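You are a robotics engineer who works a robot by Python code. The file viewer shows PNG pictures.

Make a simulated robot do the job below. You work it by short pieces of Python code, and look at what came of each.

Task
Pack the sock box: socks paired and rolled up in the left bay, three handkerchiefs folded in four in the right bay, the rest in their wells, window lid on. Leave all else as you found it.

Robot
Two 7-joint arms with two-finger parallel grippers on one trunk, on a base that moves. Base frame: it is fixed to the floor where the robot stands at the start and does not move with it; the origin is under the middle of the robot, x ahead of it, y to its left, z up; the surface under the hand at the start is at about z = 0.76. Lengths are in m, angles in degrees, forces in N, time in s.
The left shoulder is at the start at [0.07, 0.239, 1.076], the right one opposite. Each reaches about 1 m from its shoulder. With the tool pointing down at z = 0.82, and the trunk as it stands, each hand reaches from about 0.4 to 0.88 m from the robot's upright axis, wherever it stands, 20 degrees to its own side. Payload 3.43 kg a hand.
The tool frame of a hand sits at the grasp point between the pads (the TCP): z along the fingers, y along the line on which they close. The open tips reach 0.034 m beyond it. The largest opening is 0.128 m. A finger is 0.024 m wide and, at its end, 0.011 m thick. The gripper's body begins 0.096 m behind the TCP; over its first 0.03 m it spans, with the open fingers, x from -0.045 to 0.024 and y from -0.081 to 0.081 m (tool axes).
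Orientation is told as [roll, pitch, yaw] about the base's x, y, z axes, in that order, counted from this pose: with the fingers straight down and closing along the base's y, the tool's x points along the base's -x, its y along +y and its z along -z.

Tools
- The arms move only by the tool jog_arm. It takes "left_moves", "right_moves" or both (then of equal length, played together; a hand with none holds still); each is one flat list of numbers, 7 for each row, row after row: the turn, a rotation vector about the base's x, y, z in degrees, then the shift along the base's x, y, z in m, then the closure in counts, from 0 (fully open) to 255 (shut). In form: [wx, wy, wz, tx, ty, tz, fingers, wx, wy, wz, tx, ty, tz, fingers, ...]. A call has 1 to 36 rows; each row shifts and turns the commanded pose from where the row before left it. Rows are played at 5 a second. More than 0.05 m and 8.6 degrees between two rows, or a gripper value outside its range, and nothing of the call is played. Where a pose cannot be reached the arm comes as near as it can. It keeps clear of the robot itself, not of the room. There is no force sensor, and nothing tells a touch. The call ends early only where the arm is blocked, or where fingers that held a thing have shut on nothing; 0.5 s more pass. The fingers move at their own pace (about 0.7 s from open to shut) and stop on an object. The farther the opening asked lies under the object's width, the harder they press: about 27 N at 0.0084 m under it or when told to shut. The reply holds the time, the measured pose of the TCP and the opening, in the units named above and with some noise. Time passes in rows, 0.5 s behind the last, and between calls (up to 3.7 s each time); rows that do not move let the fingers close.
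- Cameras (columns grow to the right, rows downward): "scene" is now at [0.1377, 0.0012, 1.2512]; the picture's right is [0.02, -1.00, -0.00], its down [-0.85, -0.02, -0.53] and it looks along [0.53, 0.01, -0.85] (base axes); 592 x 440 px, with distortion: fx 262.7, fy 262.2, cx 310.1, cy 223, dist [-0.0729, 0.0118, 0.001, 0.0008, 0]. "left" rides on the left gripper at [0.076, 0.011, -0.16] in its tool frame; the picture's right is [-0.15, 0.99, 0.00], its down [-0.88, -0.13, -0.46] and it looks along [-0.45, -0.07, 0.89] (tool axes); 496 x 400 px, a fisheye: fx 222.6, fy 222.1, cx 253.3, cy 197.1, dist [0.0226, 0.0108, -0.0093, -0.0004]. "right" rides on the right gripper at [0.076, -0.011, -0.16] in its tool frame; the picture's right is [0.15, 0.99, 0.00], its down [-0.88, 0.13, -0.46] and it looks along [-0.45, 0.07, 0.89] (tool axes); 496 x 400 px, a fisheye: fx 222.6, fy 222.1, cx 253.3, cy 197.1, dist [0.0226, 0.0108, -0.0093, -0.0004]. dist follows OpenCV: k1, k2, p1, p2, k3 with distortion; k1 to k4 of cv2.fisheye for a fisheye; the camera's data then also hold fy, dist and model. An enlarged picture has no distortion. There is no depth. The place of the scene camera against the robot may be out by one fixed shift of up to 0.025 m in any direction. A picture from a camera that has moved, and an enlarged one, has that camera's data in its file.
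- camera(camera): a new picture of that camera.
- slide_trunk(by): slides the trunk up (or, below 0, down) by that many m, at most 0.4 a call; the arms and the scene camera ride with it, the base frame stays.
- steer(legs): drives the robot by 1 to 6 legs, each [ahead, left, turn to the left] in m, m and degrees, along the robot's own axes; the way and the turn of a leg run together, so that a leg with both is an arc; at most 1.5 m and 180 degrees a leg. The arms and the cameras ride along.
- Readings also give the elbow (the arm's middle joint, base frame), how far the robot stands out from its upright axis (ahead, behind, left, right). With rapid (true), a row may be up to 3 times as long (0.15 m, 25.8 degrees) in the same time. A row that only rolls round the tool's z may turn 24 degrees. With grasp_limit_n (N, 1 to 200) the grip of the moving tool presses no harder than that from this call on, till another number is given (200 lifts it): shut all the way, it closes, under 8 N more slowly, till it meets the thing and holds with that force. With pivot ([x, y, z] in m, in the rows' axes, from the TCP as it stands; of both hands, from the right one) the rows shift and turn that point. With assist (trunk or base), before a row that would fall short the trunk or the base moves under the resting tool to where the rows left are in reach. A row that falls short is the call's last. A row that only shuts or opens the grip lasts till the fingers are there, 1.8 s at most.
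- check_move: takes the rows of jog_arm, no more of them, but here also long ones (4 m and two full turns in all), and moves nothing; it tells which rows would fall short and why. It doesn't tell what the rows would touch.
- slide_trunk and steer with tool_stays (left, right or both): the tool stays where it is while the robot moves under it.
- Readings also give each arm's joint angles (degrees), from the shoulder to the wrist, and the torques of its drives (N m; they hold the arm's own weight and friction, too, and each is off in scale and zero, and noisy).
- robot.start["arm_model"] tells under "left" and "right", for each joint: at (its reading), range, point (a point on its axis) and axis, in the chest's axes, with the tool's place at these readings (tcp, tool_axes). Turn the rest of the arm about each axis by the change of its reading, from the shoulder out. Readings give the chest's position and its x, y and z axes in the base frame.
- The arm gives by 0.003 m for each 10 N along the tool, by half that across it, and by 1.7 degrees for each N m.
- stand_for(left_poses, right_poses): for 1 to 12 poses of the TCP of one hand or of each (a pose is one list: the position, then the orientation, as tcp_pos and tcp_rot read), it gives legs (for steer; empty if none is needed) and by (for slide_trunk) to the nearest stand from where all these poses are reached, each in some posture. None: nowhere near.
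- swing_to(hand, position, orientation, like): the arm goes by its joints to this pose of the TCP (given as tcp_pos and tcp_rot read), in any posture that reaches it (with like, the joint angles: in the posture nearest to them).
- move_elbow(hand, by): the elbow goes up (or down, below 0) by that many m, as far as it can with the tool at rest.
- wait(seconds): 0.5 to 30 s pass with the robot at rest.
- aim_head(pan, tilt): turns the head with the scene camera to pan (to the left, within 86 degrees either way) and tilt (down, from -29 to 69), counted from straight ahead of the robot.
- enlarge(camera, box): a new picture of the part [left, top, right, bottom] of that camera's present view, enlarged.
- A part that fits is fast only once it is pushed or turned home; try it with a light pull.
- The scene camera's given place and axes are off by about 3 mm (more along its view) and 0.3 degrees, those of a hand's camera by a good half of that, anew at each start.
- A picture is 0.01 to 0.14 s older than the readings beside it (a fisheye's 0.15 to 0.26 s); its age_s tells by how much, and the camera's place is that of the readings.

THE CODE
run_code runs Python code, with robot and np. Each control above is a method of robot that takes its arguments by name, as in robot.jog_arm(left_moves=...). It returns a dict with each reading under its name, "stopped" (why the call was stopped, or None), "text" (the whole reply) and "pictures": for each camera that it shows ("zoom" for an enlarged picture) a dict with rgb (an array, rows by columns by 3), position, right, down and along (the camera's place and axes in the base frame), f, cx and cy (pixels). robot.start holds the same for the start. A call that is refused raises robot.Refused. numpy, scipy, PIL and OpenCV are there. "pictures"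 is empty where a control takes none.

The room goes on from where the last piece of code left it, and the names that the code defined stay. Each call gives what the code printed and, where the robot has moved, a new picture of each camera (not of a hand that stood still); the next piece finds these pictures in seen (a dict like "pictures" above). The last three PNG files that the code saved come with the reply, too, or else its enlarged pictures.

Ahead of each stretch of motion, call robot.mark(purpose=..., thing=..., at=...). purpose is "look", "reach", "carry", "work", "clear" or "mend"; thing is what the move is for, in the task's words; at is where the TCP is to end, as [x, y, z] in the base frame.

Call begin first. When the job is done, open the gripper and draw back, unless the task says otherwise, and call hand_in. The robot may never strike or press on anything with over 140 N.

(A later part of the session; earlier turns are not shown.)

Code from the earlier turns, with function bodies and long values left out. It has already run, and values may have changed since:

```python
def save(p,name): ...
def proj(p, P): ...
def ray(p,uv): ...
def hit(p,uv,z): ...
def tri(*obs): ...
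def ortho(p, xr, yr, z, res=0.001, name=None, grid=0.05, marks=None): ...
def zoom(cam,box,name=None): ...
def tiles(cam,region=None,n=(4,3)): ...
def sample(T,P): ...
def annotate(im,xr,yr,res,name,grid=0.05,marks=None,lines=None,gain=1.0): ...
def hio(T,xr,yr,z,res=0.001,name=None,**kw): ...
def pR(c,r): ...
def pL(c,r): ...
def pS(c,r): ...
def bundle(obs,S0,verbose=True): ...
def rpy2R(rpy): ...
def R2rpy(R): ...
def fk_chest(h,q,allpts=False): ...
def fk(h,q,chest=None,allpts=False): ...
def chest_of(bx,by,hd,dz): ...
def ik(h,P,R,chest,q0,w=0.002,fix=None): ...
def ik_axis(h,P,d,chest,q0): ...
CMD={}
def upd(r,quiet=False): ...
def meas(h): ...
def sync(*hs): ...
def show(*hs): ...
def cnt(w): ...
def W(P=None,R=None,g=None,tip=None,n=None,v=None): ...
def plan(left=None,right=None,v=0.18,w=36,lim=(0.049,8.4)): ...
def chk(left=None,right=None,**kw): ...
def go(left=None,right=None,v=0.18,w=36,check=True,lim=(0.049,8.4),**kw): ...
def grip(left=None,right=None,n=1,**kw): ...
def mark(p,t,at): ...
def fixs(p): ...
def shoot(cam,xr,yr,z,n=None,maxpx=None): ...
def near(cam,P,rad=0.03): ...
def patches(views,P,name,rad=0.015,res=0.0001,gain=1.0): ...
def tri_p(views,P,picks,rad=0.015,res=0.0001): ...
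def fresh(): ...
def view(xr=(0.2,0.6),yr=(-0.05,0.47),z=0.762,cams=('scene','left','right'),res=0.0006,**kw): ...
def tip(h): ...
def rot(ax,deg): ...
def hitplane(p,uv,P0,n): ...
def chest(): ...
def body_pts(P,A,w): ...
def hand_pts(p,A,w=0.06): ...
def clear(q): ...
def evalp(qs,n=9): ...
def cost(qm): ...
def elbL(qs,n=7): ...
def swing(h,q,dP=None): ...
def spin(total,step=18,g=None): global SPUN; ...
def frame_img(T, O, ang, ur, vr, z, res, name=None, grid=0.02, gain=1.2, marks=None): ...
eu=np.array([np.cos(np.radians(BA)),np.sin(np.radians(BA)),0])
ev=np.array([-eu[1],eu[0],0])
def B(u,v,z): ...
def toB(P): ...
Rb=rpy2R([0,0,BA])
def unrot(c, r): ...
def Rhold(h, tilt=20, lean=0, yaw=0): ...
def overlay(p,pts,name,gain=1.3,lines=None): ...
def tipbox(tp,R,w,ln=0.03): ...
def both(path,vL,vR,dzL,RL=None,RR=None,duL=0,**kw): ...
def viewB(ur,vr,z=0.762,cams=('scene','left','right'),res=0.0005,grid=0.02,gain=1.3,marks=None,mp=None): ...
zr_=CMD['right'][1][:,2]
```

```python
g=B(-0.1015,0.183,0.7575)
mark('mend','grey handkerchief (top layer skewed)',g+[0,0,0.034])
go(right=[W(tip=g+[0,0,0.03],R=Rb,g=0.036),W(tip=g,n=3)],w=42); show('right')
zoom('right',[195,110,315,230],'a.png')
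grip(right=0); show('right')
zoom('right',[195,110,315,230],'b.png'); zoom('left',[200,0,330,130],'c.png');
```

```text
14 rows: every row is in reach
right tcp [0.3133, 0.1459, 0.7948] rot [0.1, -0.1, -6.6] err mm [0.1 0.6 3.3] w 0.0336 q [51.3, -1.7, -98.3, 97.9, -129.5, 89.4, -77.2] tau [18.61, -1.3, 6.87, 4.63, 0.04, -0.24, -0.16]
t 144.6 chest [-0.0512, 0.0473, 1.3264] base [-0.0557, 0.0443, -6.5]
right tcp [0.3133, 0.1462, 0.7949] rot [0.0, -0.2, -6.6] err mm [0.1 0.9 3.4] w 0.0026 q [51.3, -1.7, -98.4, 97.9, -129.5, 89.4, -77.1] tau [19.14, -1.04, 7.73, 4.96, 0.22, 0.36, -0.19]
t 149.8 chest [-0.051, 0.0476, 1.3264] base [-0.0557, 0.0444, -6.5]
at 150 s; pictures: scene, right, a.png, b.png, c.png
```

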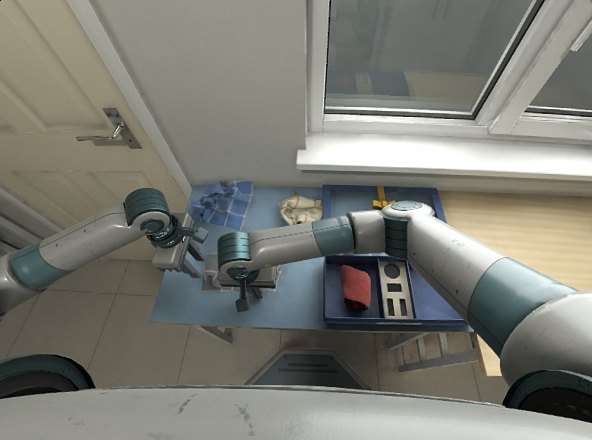

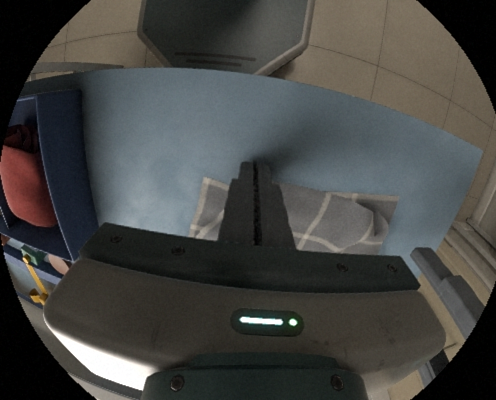

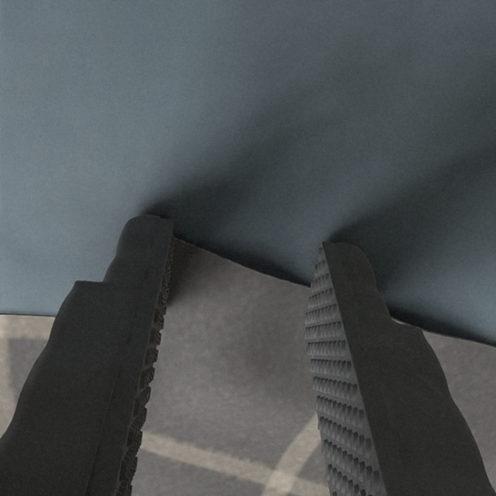

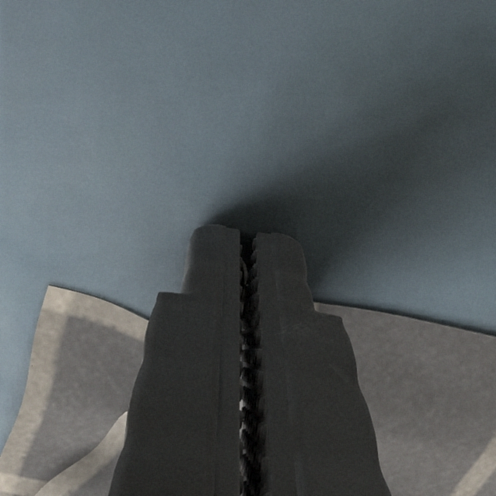

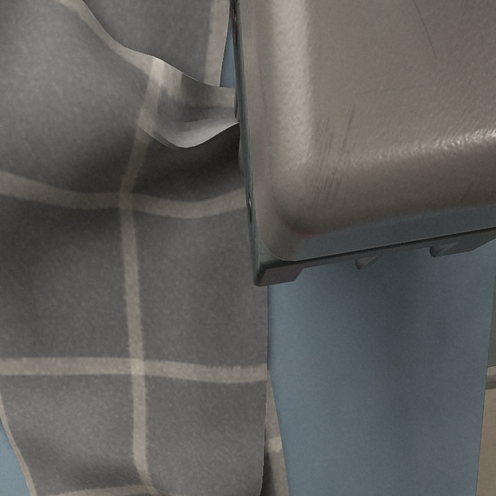

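```python
go(right=[W(tip=B(-0.088,0.176,0.80)),W(tip=B(-0.03,0.163,0.85))],v=0.11); show('right')
V=viewB((-0.13,0.07),(0.08,0.40),res=0.0004)
```

```text
7 rows: every row is in reach
right tcp [0.3819, 0.1168, 0.884] rot [-0.2, 0.1, -6.7] err mm [-0.  -0.3  0. ] w 0.0024 q [60.2, 1.6, -90.5, 100.7, -119.6, 94.3, -81.6] tau [26.14, -0.87, 12.6, 6.24, 0.16, 0.1, -0.19]
t 151.7 chest [-0.0501, 0.0474, 1.327] base [-0.0557, 0.0444, -6.5]
at 152 s; pictures: scene, right, a.png, b.png, c.png
```

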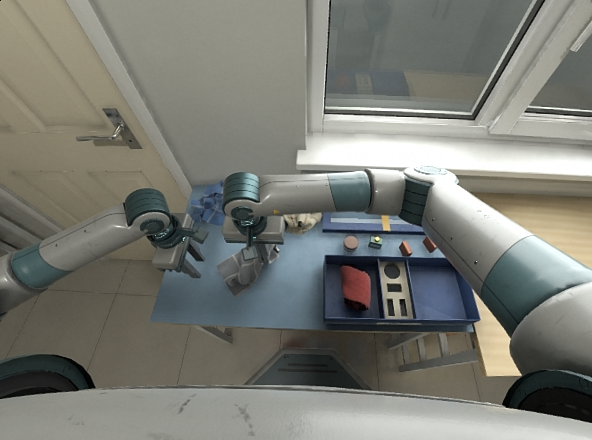

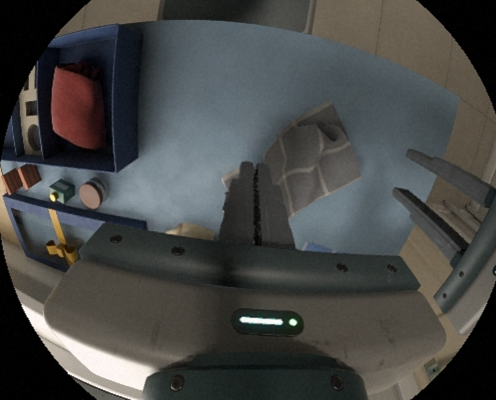

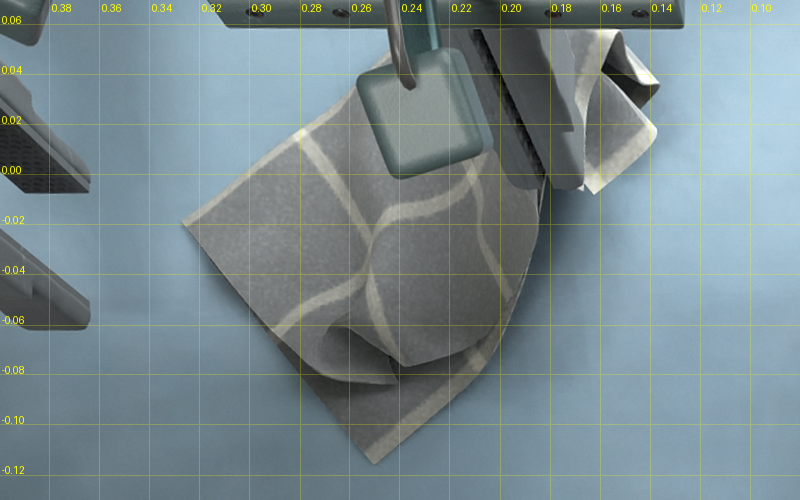

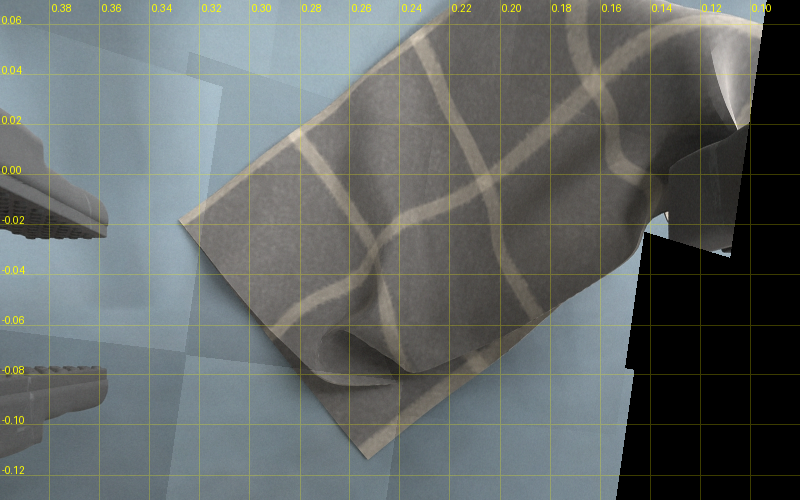

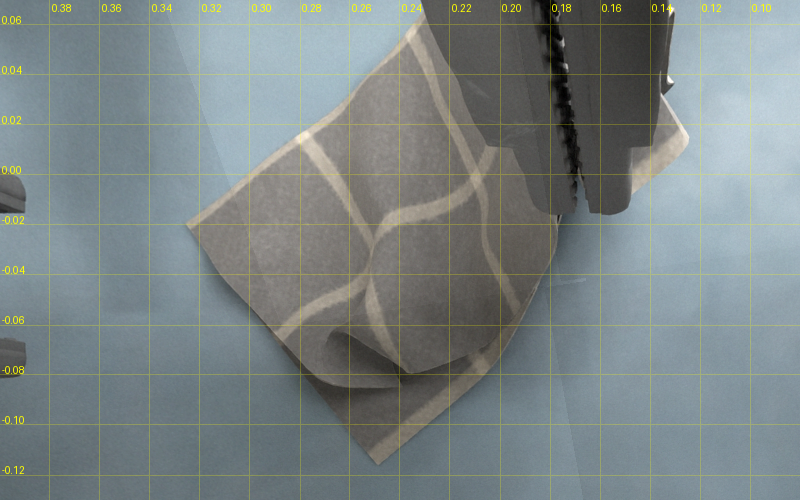

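```python
go(right=[W(tip=B(-0.06,0.145,0.81)),W(tip=B(-0.10,0.125,0.769))],v=0.12)
go(right=[W(tip=B(-0.10,0.12,0.771),g=0.035,n=3),W(tip=B(-0.10,0.11,0.80),n=2),W(tip=B(-0.09,0.08,0.85),n=3)])
show('right')
V=viewB((-0.17,0.09),(0.04,0.40),res=0.0004)
```

```text
6 rows: every row is in reach
8 rows: every row is in reach
right tcp [0.3135, 0.0417, 0.8846] rot [0.1, 0.1, -6.7] err mm [0.8 0.1 0.6] w 0.0346 q [57.8, 11.8, -92.8, 119.1, -122.4, 96.9, -73.7] tau [22.66, 0.38, 11.57, 6.52, 0.19, 0.07, -0.24]
t 155.8 chest [-0.0504, 0.047, 1.3264] base [-0.0557, 0.0444, -6.5]
at 156 s; pictures: scene, right, a.png, b.png, c.png
```

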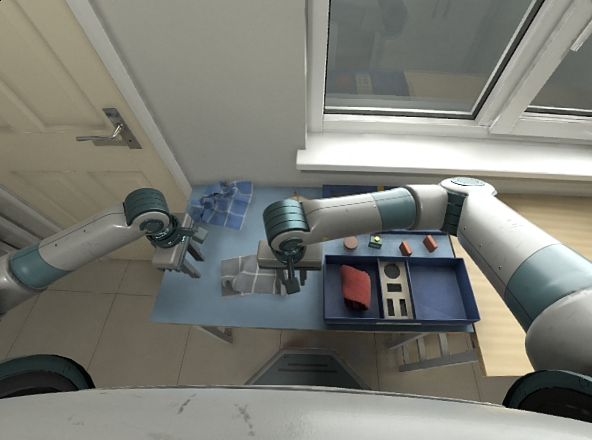

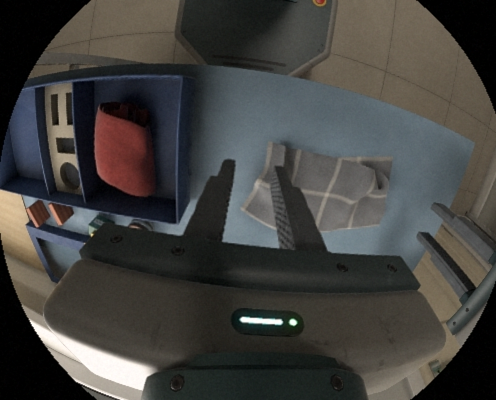

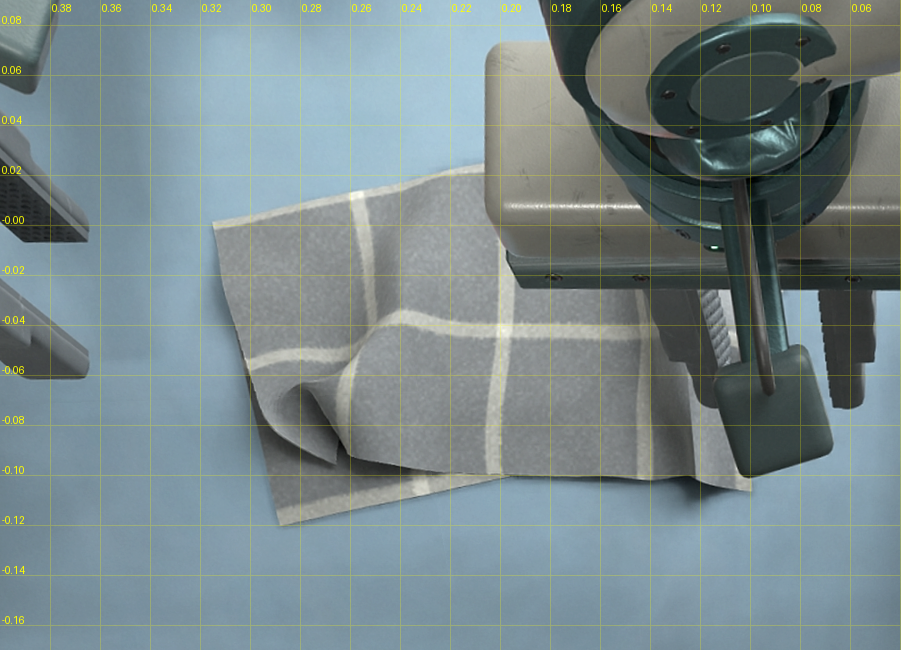

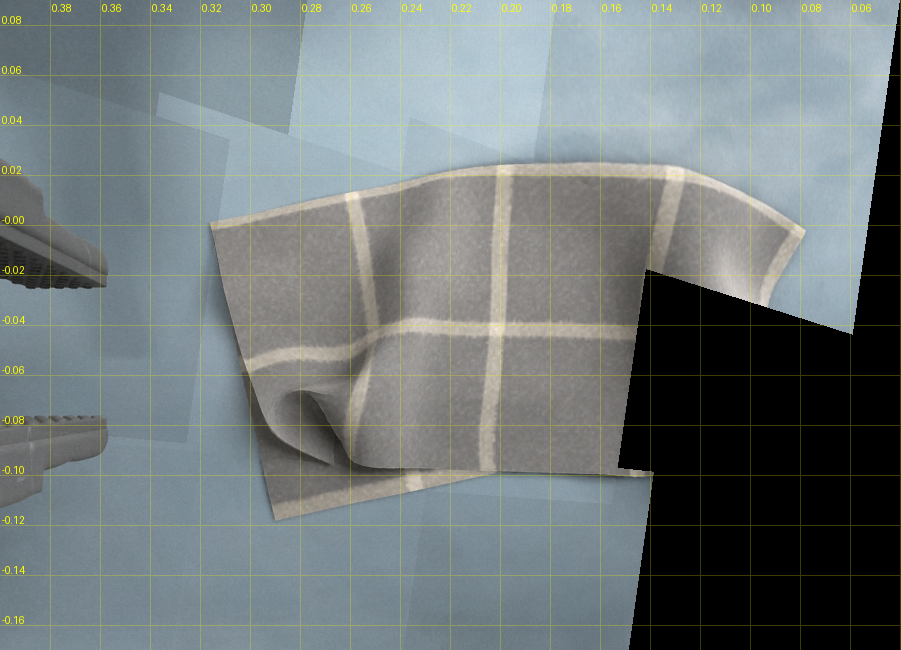

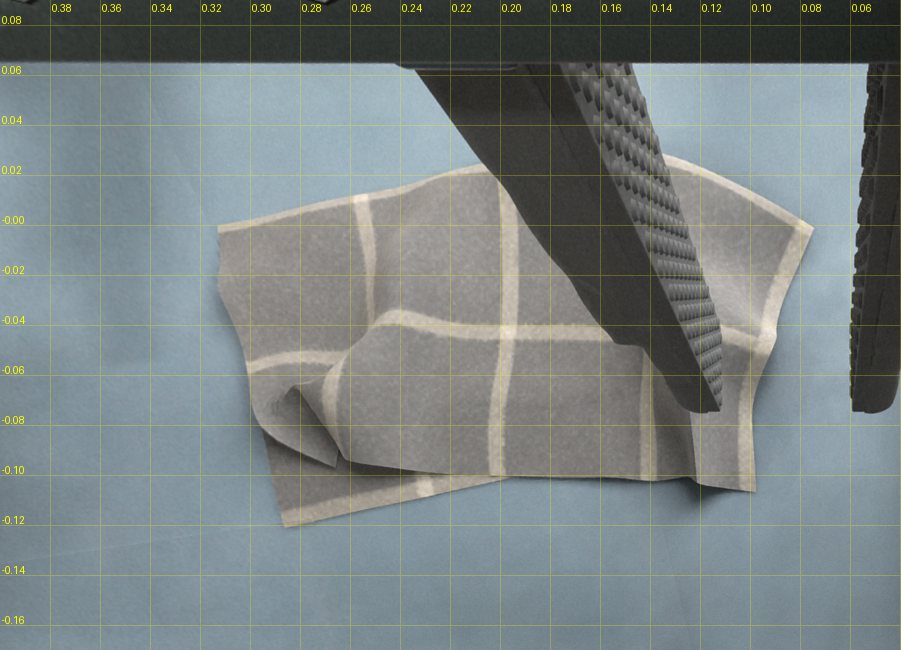

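```python
g=B(-0.079,0.279,0.768)
mark('mend','grey handkerchief (open it out again)',g+[0,0,0.034])
go(left=[W(tip=g+[0,0,0.035],g=0.046),W(tip=g,n=3)],right=[W(tip=B(-0.05,0.02,0.88)),W(tip=B(-0.04,0.0,0.90),n=3)]); show('left')
zoom('left',[190,110,310,230],'a.png')
grip(left=0); show('left')
go(left=[W(tip=B(-0.06,0.28,0.83))])
zoom('left',[160,60,340,240],'b.png'); zoom('scene',[195,220,305,310],'c.png');
```

```text
6 rows: every row is in reach
left tcp [0.3476, 0.2378, 0.8019] rot [0.2, 0.2, 83.5] err mm [ 0.9 -0.2 -0.1] w 0.0468 q [21.6, 45.8, -56.9, 125.0, 42.5, -94.4, 153.2] tau [13.13, 7.88, 5.28, 6.58, 0.1, 0.24, -0.07]
t 157.5 chest [-0.0503, 0.0462, 1.326] base [-0.0557, 0.0444, -6.5]
left tcp [0.3469, 0.2374, 0.8025] rot [0.3, -0.2, 83.5] err mm [ 0.2 -0.6  0.5] w 0.002 q [21.8, 45.5, -57.1, 125.1, 42.3, -95.1, 153.4] tau [13.39, 6.78, 4.69, 6.47, 0.18, 0.04, -0.01]
t 158.3 chest [-0.0504, 0.0461, 1.326] base [-0.0557, 0.0444, -6.5]
2 rows: every row is in reach
at 160 s; pictures: scene, right, left, a.png, b.png, c.png
```

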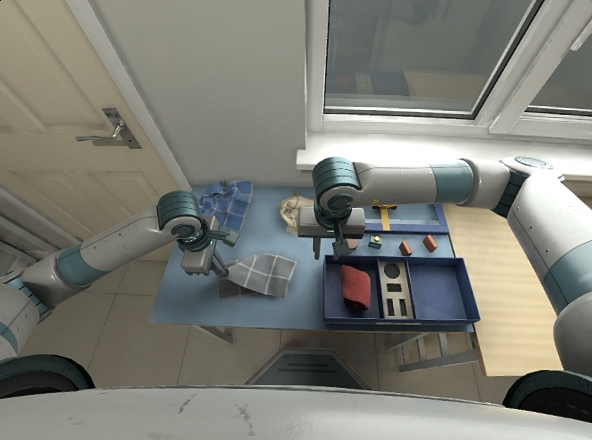

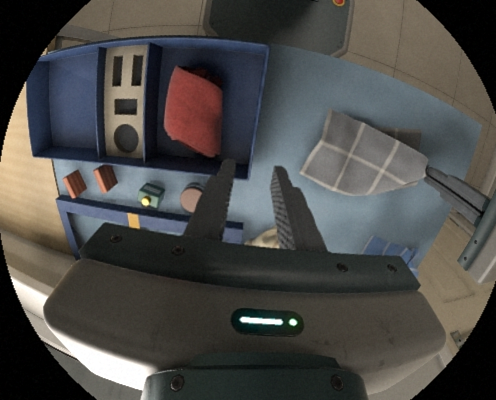

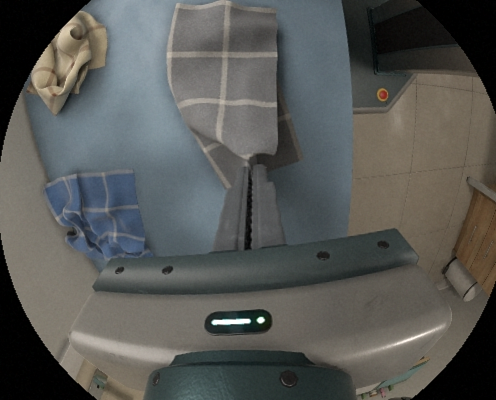

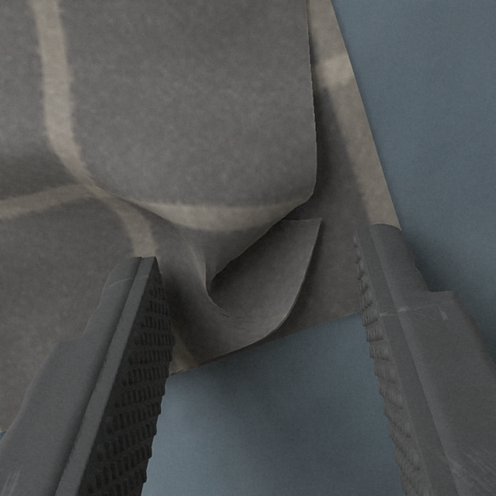

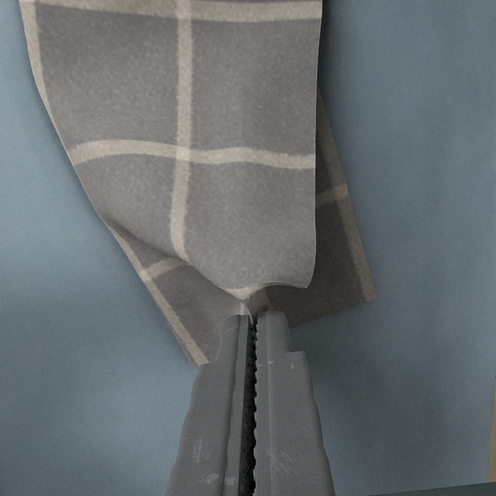

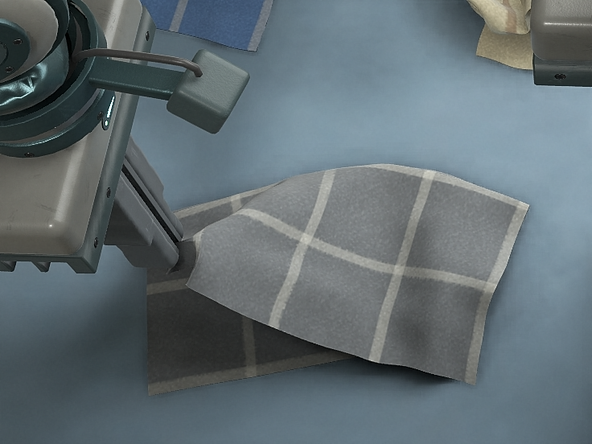

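```python
go(left=[W(tip=B(0.01,0.25,0.95)),W(tip=B(0.05,0.19,1.075))],right=[W(tip=B(-0.04,-0.01,0.90)),W(tip=B(-0.04,-0.03,0.90))],v=0.16); show('left')
zoom('scene',[195,170,325,290],'a.png'); zoom('right',[260,90,460,290],'b.png'); zoom('left',[170,70,330,230],'c.png');
```

```text
10 rows: every row is in reach
left tcp [0.4656, 0.1346, 1.1087] rot [0.1, 0.0, 83.5] err mm [ 1.1 -0.  -0.3] w 0.002 q [81.7, 36.8, -76.1, 120.7, 88.7, -101.1, 172.9] tau [25.77, -1.24, 8.65, 0.35, 0.26, 0.2, -0.07]
t 162.3 chest [-0.0494, 0.0454, 1.3273] base [-0.0557, 0.0444, -6.5]
at 163 s; pictures: scene, right, left, a.png, b.png, c.png
```

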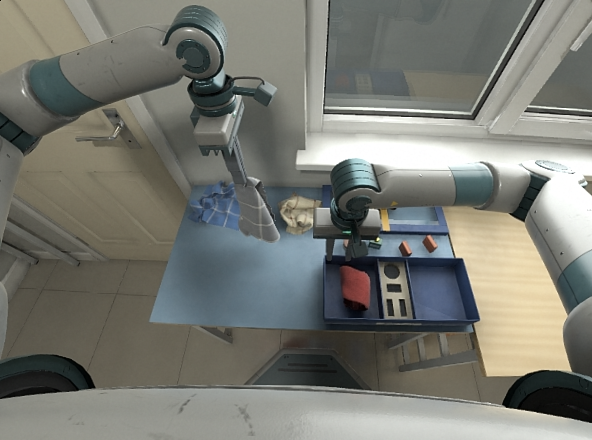

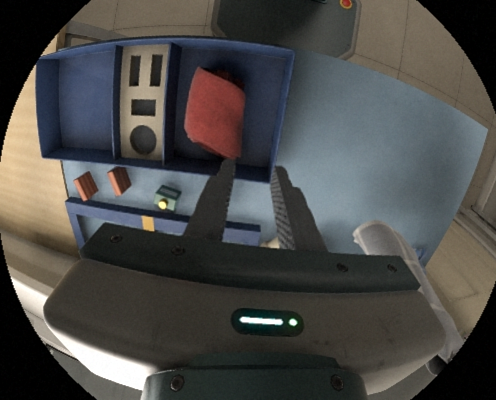

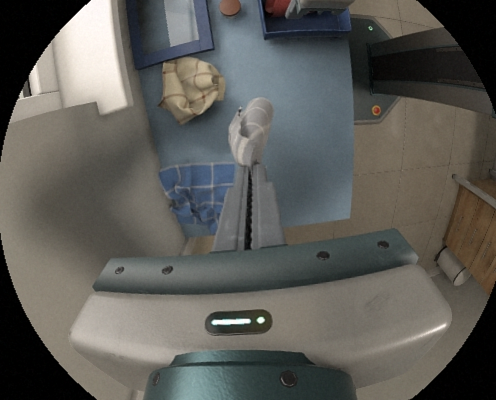

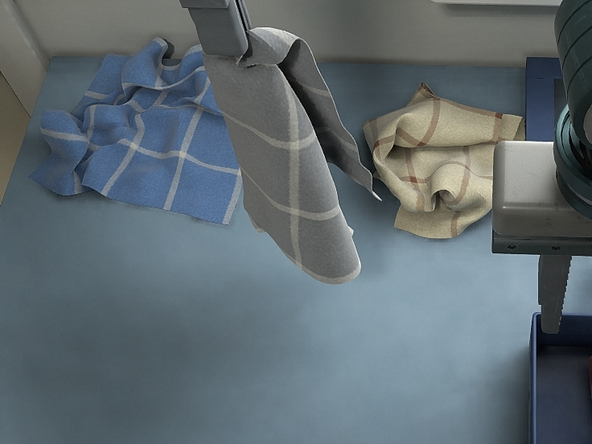

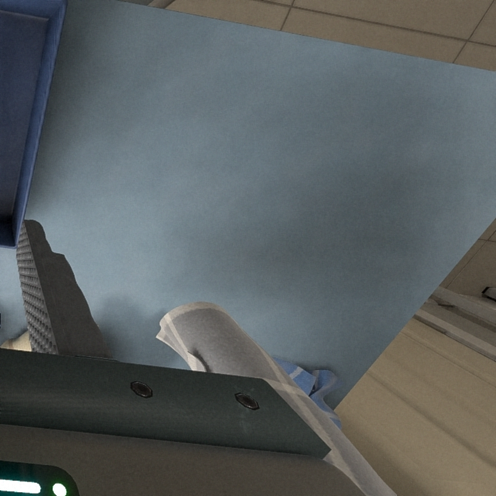

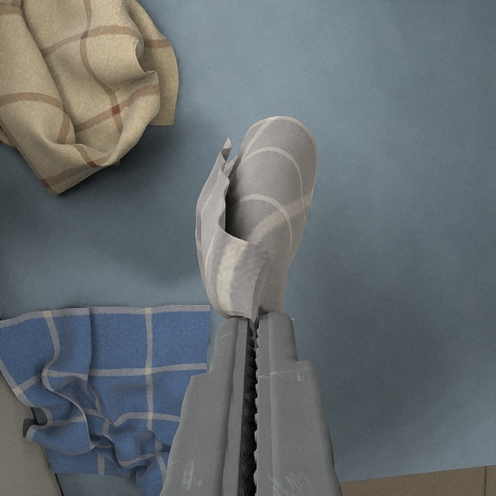

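```python
za=fixs(zoom('scene',[240,172,300,245],'a.png')); zb=zoom('left',[215,85,285,170],'b.png'); zc=zoom('right',[345,205,415,270],'c.png')
```

```text
at 164 s; pictures: a.png, b.png, c.png
```

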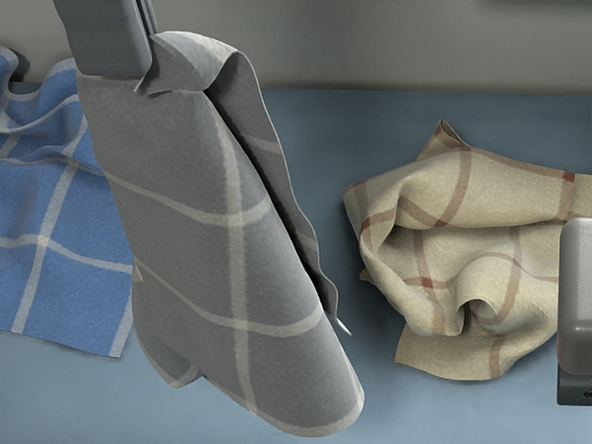

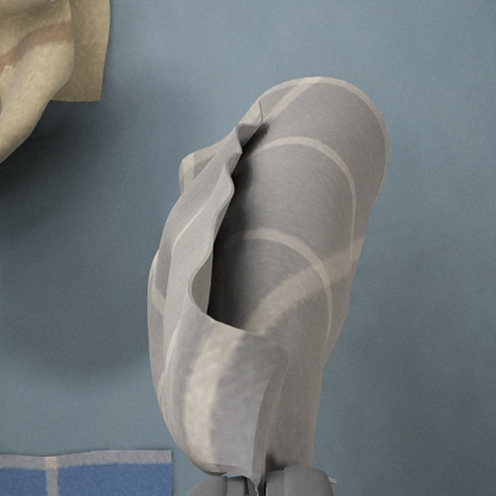

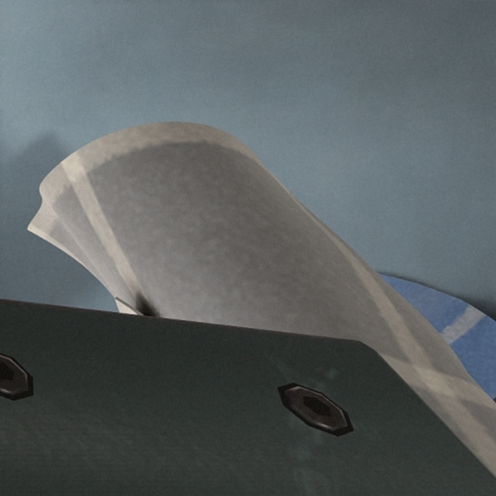

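```python
upd(robot.wait(seconds=2))
za=fixs(zoom('scene',[240,172,300,245],'a.png')); zb=zoom('left',[215,85,285,170],'b.png'); zc=zoom('right',[345,205,415,270],'c.png')
```

```text
at 167 s; pictures: scene, a.png, b.png, c.png
```

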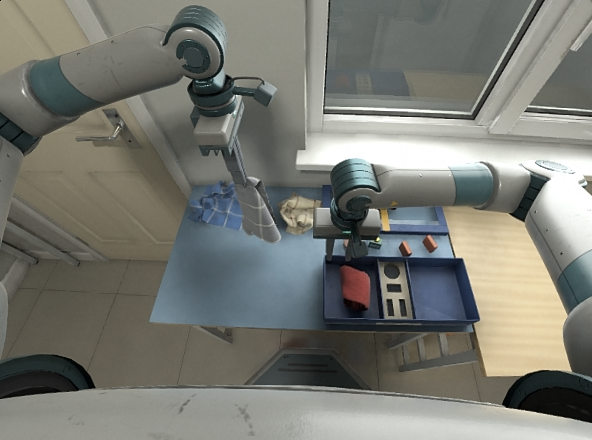

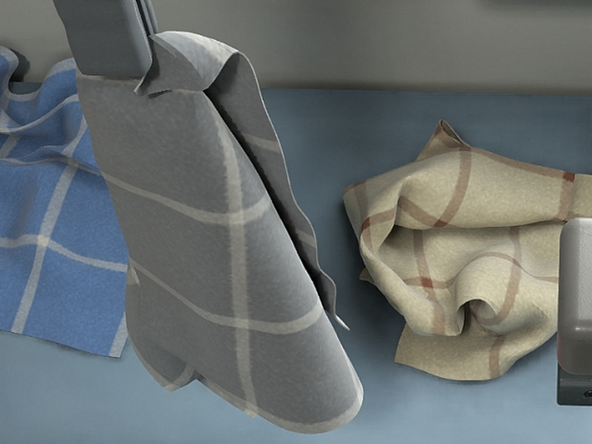

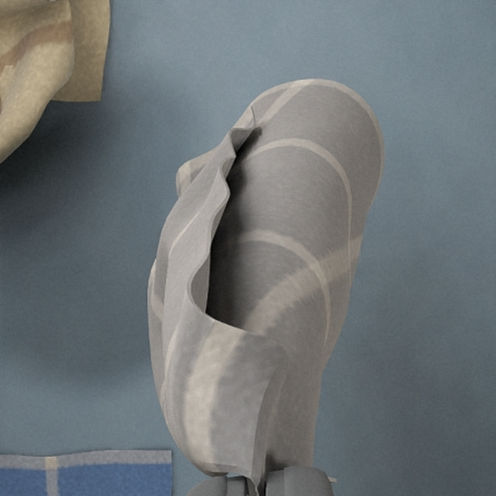

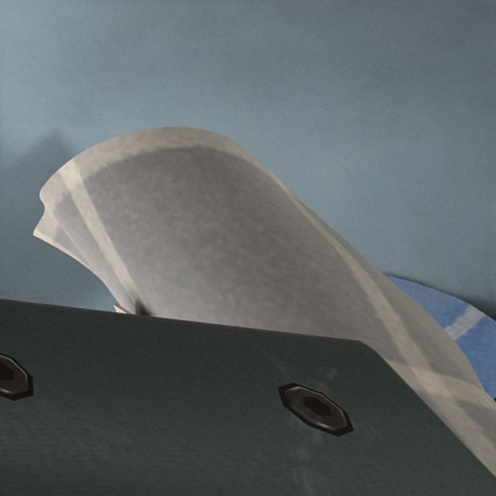

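```python
def epi(pa,uva,pb,curve):
    # point of the polyline 'curve' in pb that best meets the ray uva of pa
    best=None
    for a,b in zip(curve[:-1],curve[1:]):
        for t in np.linspace(0,1,30):
            uv=np.array(a)*(1-t)+np.array(b)*t; Q,e=tri((pa,uva),(pb,uv))
            d=np.linalg.norm(np.cross(Q-pa['position'],ray(pa,uva)))
            if best is None or d<best[0]: best=(d,Q,uv)
    return best
Q,e=tri((za,(349,330)),(zb,(253,108)),(zc,(113,305))); print('corner',toB(Q),e)
edge_b=[(253,108),(256,124),(231,131),(236,156),(221,176),(229,192),(212,230),(208,262),(190,288),(197,308),(250,335),(285,345)]
for uv in[(337,314),(336,290),(320,268),(316,245),(294,197),(282,158),(262,100),(250,58)]:
    d,Q,u2=epi(za,uv,zb,edge_b); print(uv,toB(Q),round(d,4),np.round(u2))
for nm,a,b in[('lobe stripe low',(258,414),(372,130)),('lobe mid',(243,325),(352,215)),('lobe up',(235,220),(325,285))]:
    Q,e=tri((za,a),(zb,b)); print(nm,toB(Q),e)
for nm,uv,z in[('lobe right',(315,79),0.83),('lobe near',(384,150),0.83),('lobe far',(250,105),0.83),('lobe right .89',(290,142),0.885),('lobe right .95',(255,233),0.95)]: print(nm,toB(hit(zb,uv,z)))
```

```text
corner [0.046 0.128 0.893] [0.0009, 0.0013, 0.0005]
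(337, 314) [0.045 0.131 0.909] 0.0 [255. 117.]
(336, 290) [0.045 0.129 0.929] 0.0 [254. 114.]
(320, 268) [0.051 0.136 0.936] 0.0 [234. 147.]
(316, 245) [0.051 0.136 0.954] 0.0 [235. 150.]
(294, 197) [0.053 0.141 0.985] 0.0 [227. 187.]
(282, 158) [0.053 0.143 1.009] 0.0 [222. 208.]
(262, 100) [0.055 0.146 1.042] 0.0 [210. 249.]
(250, 58) [0.056 0.147 1.064] 0.0 [197. 277.]
lobe stripe low [0.008 0.152 0.888] [0.0119, 0.0119]
lobe mid [0.021 0.161 0.937] [0.0037, 0.0037]
lobe up [0.033 0.162 0.995] [0.0018, 0.0018]
lobe right [0.024 0.126 0.83 ]
lobe near [0.003 0.152 0.83 ]
lobe far [0.047 0.131 0.83 ]
lobe right .89 [0.036 0.141 0.885]
lobe right .95 [0.049 0.157 0.95 ]
at 167 s; pictures: none, as the robot has not moved
```

```python
Rh=Rhold('right',82,0,-10); zh=Rh[:,2]; print(zh@eu,zh@ev,zh[2])
cB=B(0.046,0.128,0.904)
mark('mend','grey handkerchief (second corner)',cB-0.014*zh)
go(right=[W(tip=B(0.0,0.03,0.915),R=Rhold('right',45,0,30),g=0.022),W(tip=cB-0.025*zh,R=Rh,g=0.018)],w=42); show('right')
za=fixs(zoom('scene',[250,190,310,250],'a.png')); zb=zoom('left',[215,70,285,155],'b.png'); zc=zoom('right',[190,90,320,220],'c.png')
```

```text
0.17195824553872413 0.9752236716571246 -0.1391731009600652
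16 rows: every row is in reach
right tcp [0.4364, 0.0169, 0.9126] rot [-0.4, 81.9, -107.1] err mm [-0.2 -0.6  0.4] w 0.0186 q [17.7, 31.1, -48.7, 102.2, -71.9, 33.2, -76.9] tau [15.82, 5.14, 8.33, 9.81, 0.49, -0.53, -0.15]
t 171.1 chest [-0.05, 0.0452, 1.3272] base [-0.0557, 0.0444, -6.5]
at 171 s; pictures: scene, right, a.png, b.png, c.png
```

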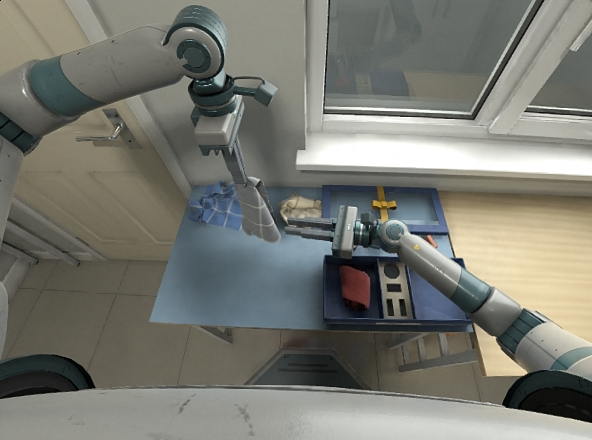

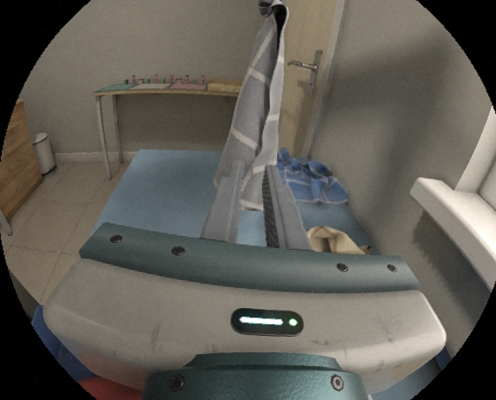

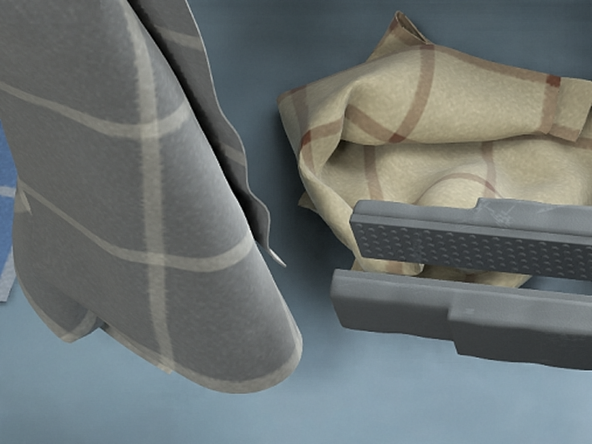

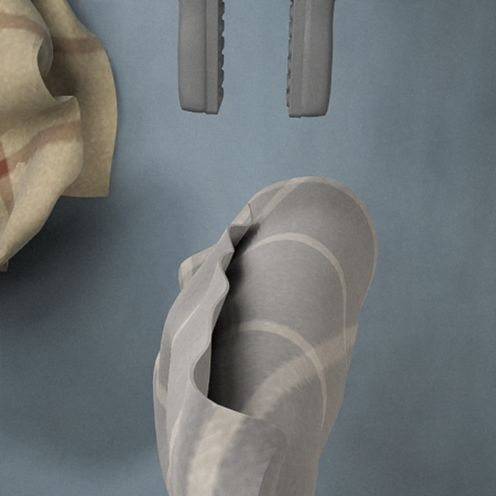

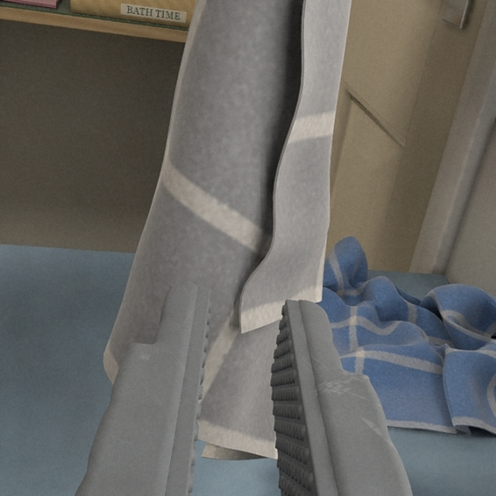

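```python
yh=Rh[:,1]; print(yh@eu)
g=cB+0.017*zh+0.004*yh
go(right=[W(tip=g,n=4)])
zoom('left',[215,70,285,155],'a.png')
grip(right=0); show('right')
go(right=[W(tip=g+0.02*eu-0.05*ev+[0,0,0.025],n=3)])
za=fixs(zoom('scene',[235,165,325,250],'b.png')); zc=zoom('right',[190,70,340,220],'c.png')
```

```text
0.9848077530122081
4 rows: every row is in reach
right tcp [0.4518, 0.0561, 0.9069] rot [-0.8, 81.9, -107.4] err mm [-0.6 -0.1  0.5] w 0.0016 q [20.2, 26.5, -51.5, 98.8, -75.1, 31.5, -74.8] tau [17.89, 3.54, 8.48, 9.56, 0.56, -0.39, -0.2]
t 173.2 chest [-0.05, 0.0454, 1.3272] base [-0.0557, 0.0444, -6.5]
3 rows: every row is in reach
at 175 s; pictures: scene, right, a.png, b.png, c.png
```

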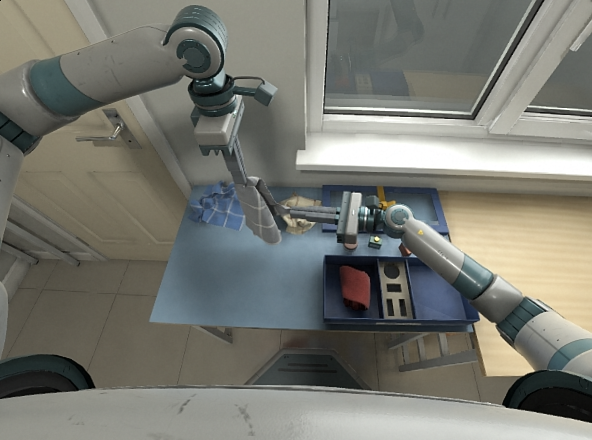

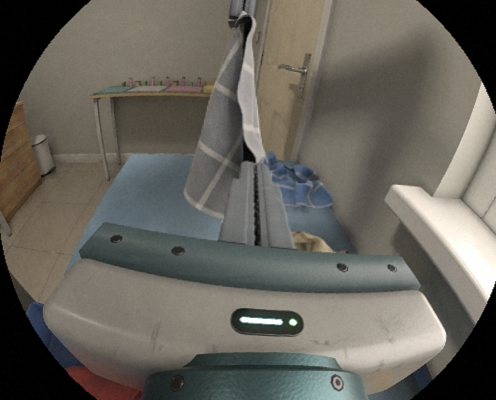

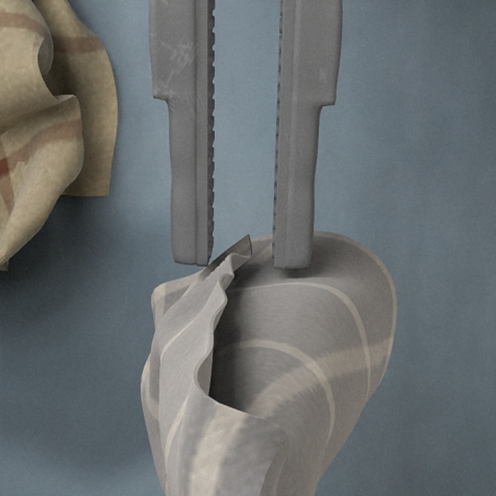

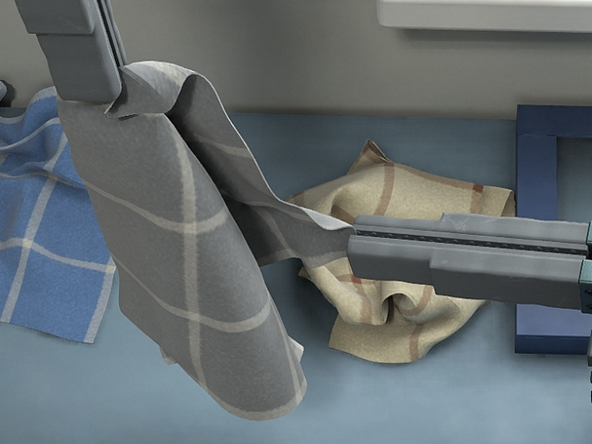

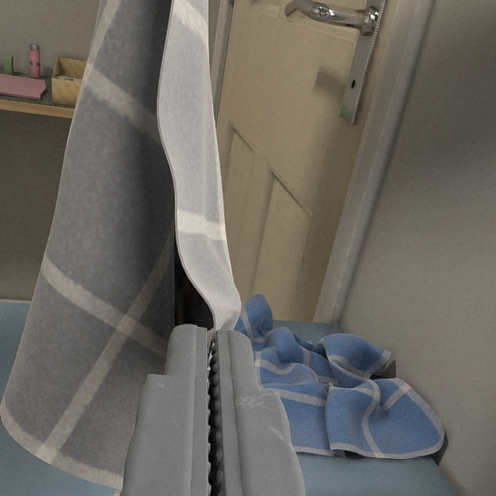

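```python
print(toB(tip('right')))
go(left=[W(tip=B(0.055,0.26,1.065),R=Rhold('left',0,0,-35)),W(tip=B(0.06,0.325,1.02),R=Rhold('left',0,0,-75))],
   right=[W(tip=B(0.065,0.11,0.985),R=Rhold('right',48,0,-5)),W(tip=B(0.06,0.135,1.035),R=Rhold('right',15))],w=40); show()
zoom('scene',[170,130,330,280],'a.png'); zoom('left',[60,60,330,260],'b.png'); zoom('right',[150,10,350,210],'c.png');
```

```text
[0.073 0.094 0.927]
10 rows: every row is in reach
left tcp [0.491, 0.2678, 1.0539] rot [-0.1, -0.1, 8.3] err mm [ 0.9  0.3 -0.1] w 0.0022 q [76.6, 54.7, -78.3, 120.3, 83.4, -94.3, 79.3] tau [21.63, 1.99, 8.44, 1.35, 0.2, 0.15, -0.22]
right tcp [0.4667, 0.0695, 1.0688] rot [0.0, 14.8, -97.0] err mm [-0.4 -0.6  1. ] w 0.0016 q [74.0, 13.1, -74.8, 107.3, -102.4, 90.4, 0.9] tau [29.48, 0.66, 13.46, 3.27, 0.05, -0.61, -0.24]
t 178.4 chest [-0.0491, 0.0462, 1.3261] base [-0.0557, 0.0443, -6.5]
at 179 s; pictures: scene, right, left, a.png, b.png, c.png
```

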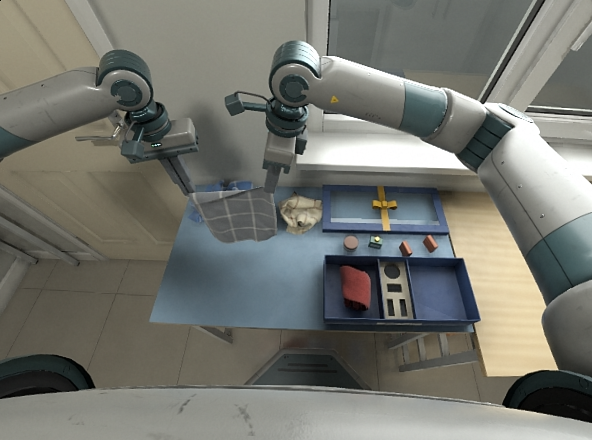

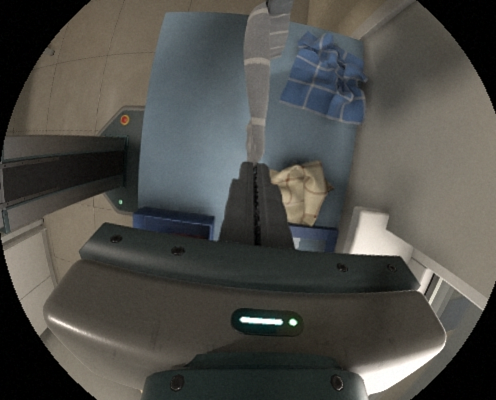

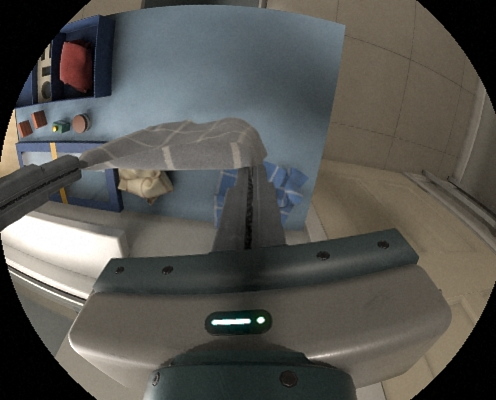

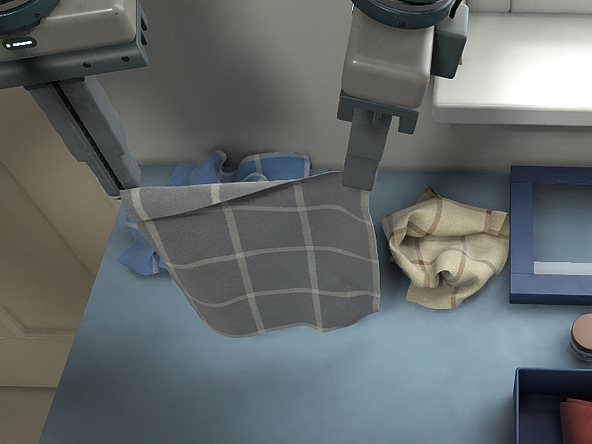

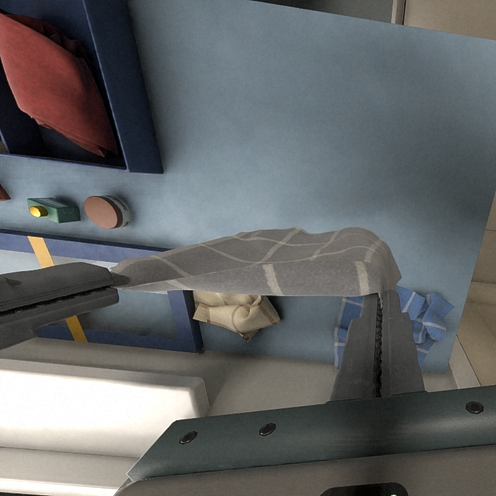

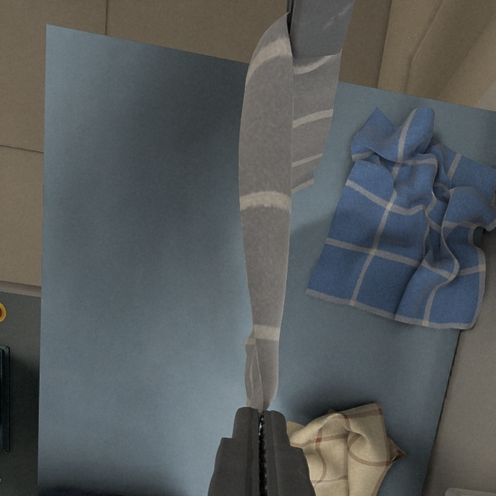

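```python
go(left=[W(tip=B(0.07,0.335,1.0),R=Rhold('left',0,0,-8))],right=[W(tip=B(0.07,0.147,1.02))],w=42); show()
zoom('scene',[170,130,330,280],'a.png'); zoom('left',[150,0,350,220],'b.png'); zoom('right',[150,10,350,210],'c.png');
```

```text
8 rows: every row is in reach
left tcp [0.5021, 0.2769, 1.0341] rot [0.3, 0.1, 75.1] err mm [0.9 0.6 0.1] w 0.002 q [73.0, 54.6, -76.4, 117.6, 81.2, -94.2, 143.0] tau [22.38, 2.13, 8.96, 1.7, 0.36, 0.11, -0.1]
right tcp [0.4779, 0.0805, 1.0527] rot [0.0, 14.8, -97.0] err mm [-0.5 -0.3 -0.1] w 0.0016 q [73.1, 11.7, -75.8, 104.1, -103.9, 89.0, -0.9] tau [29.67, 1.3, 14.11, 4.22, 0.16, -0.58, -0.24]
t 182.0 chest [-0.049, 0.0469, 1.3259] base [-0.0557, 0.0444, -6.5]
at 182 s; pictures: scene, right, left, a.png, b.png, c.png
```

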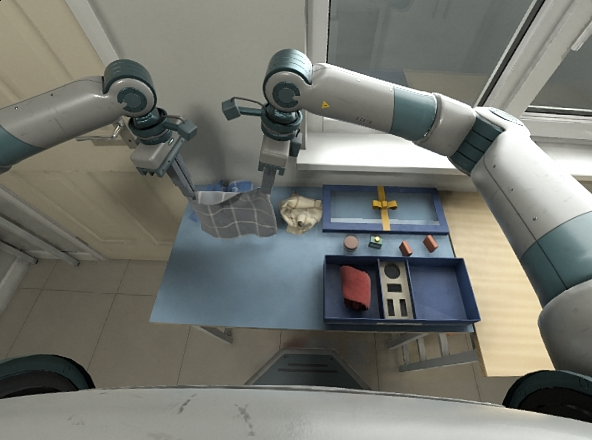

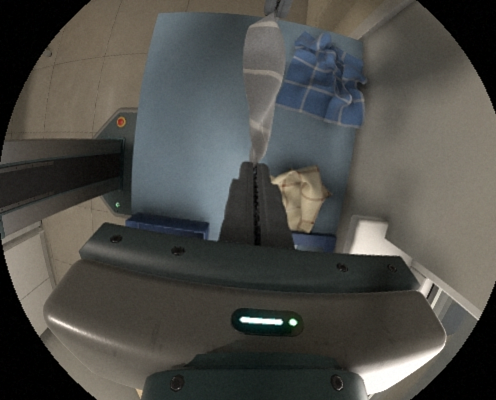

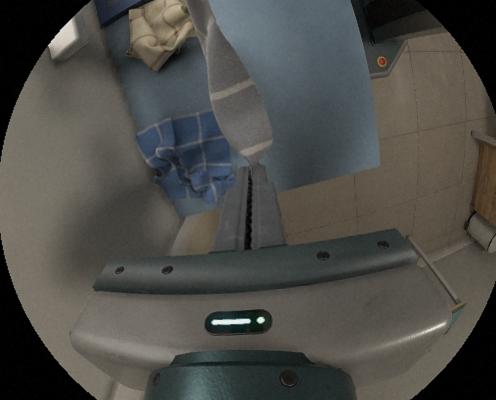

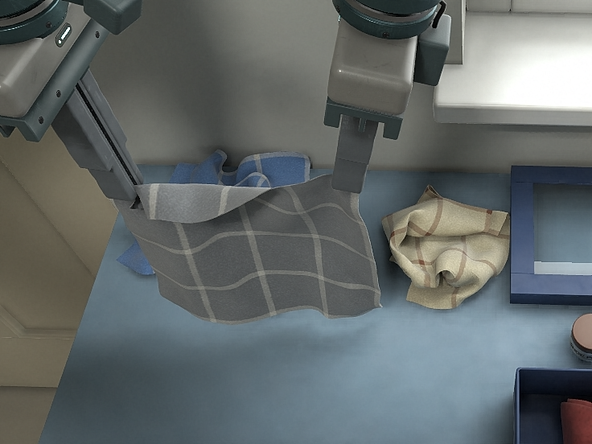

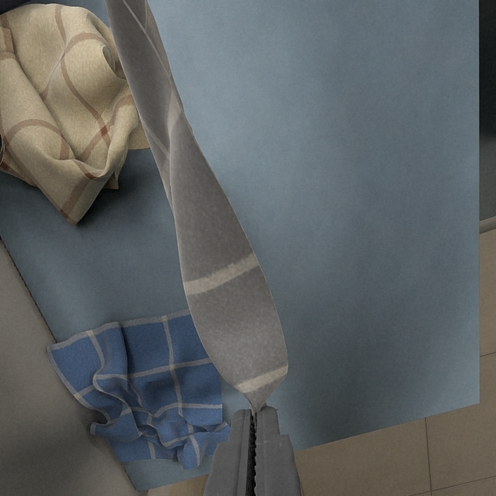

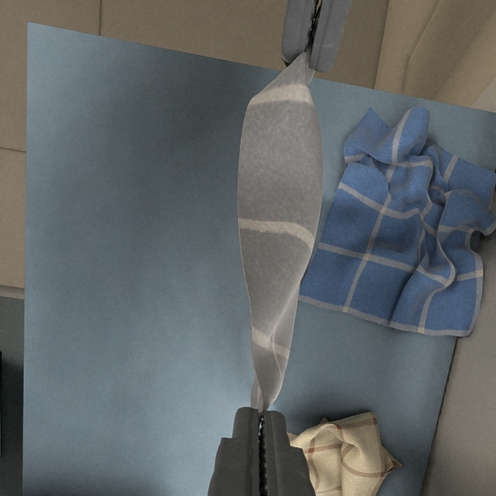

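```python
mark('mend','grey handkerchief (lay it flat)',B(-0.14,0.34,0.805))
go(left=[W(tip=B(0.064,0.336,0.975)),W(tip=B(0.035,0.337,0.94)),W(tip=B(-0.095,0.338,0.80)),W(tip=B(-0.128,0.338,0.771))],
   right=[W(tip=B(0.064,0.146,0.995)),W(tip=B(0.035,0.145,0.96)),W(tip=B(-0.10,0.143,0.815)),W(tip=B(-0.14,0.143,0.776),R=Rhold('right',15,-5))],v=0.14)
go(left=[W(tip=B(-0.132,0.339,0.775),g=0.036,n=3),W(tip=B(-0.125,0.345,0.81),n=2),W(tip=B(-0.05,0.36,0.83),R=Rhold('left',0),n=3)],
   right=[W(tip=B(-0.145,0.142,0.779),g=0.03,n=3),W(tip=B(-0.135,0.135,0.815),n=2),W(tip=B(-0.05,0.14,0.83),R=Rhold('right',0),g=0.036,n=3)]); show()
V=viewB((-0.19,0.11),(0.08,0.44),res=0.0005)
```

```text
14 rows: every row is in reach
8 rows: every row is in reach
left tcp [0.3852, 0.3151, 0.8647] rot [0.1, 0.3, 83.2] err mm [0.2 0.  0.7] w 0.036 q [52.2, 62.6, -85.0, 126.8, 58.6, -77.6, 156.5] tau [15.14, 7.15, 6.68, 4.73, 0.18, 0.17, -0.11]
right tcp [0.3593, 0.0955, 0.8635] rot [0.0, 0.0, -96.8] err mm [-0.1 -1.1 -0.5] w 0.0356 q [57.3, 4.8, -91.6, 105.1, -122.9, 94.2, 9.9] tau [24.07, -0.66, 11.86, 5.99, 0.08, -0.18, -0.22]
t 188.4 chest [-0.0501, 0.0475, 1.3265] base [-0.0557, 0.0444, -6.5]
at 188 s; pictures: scene, right, left, a.png, b.png, c.png
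```

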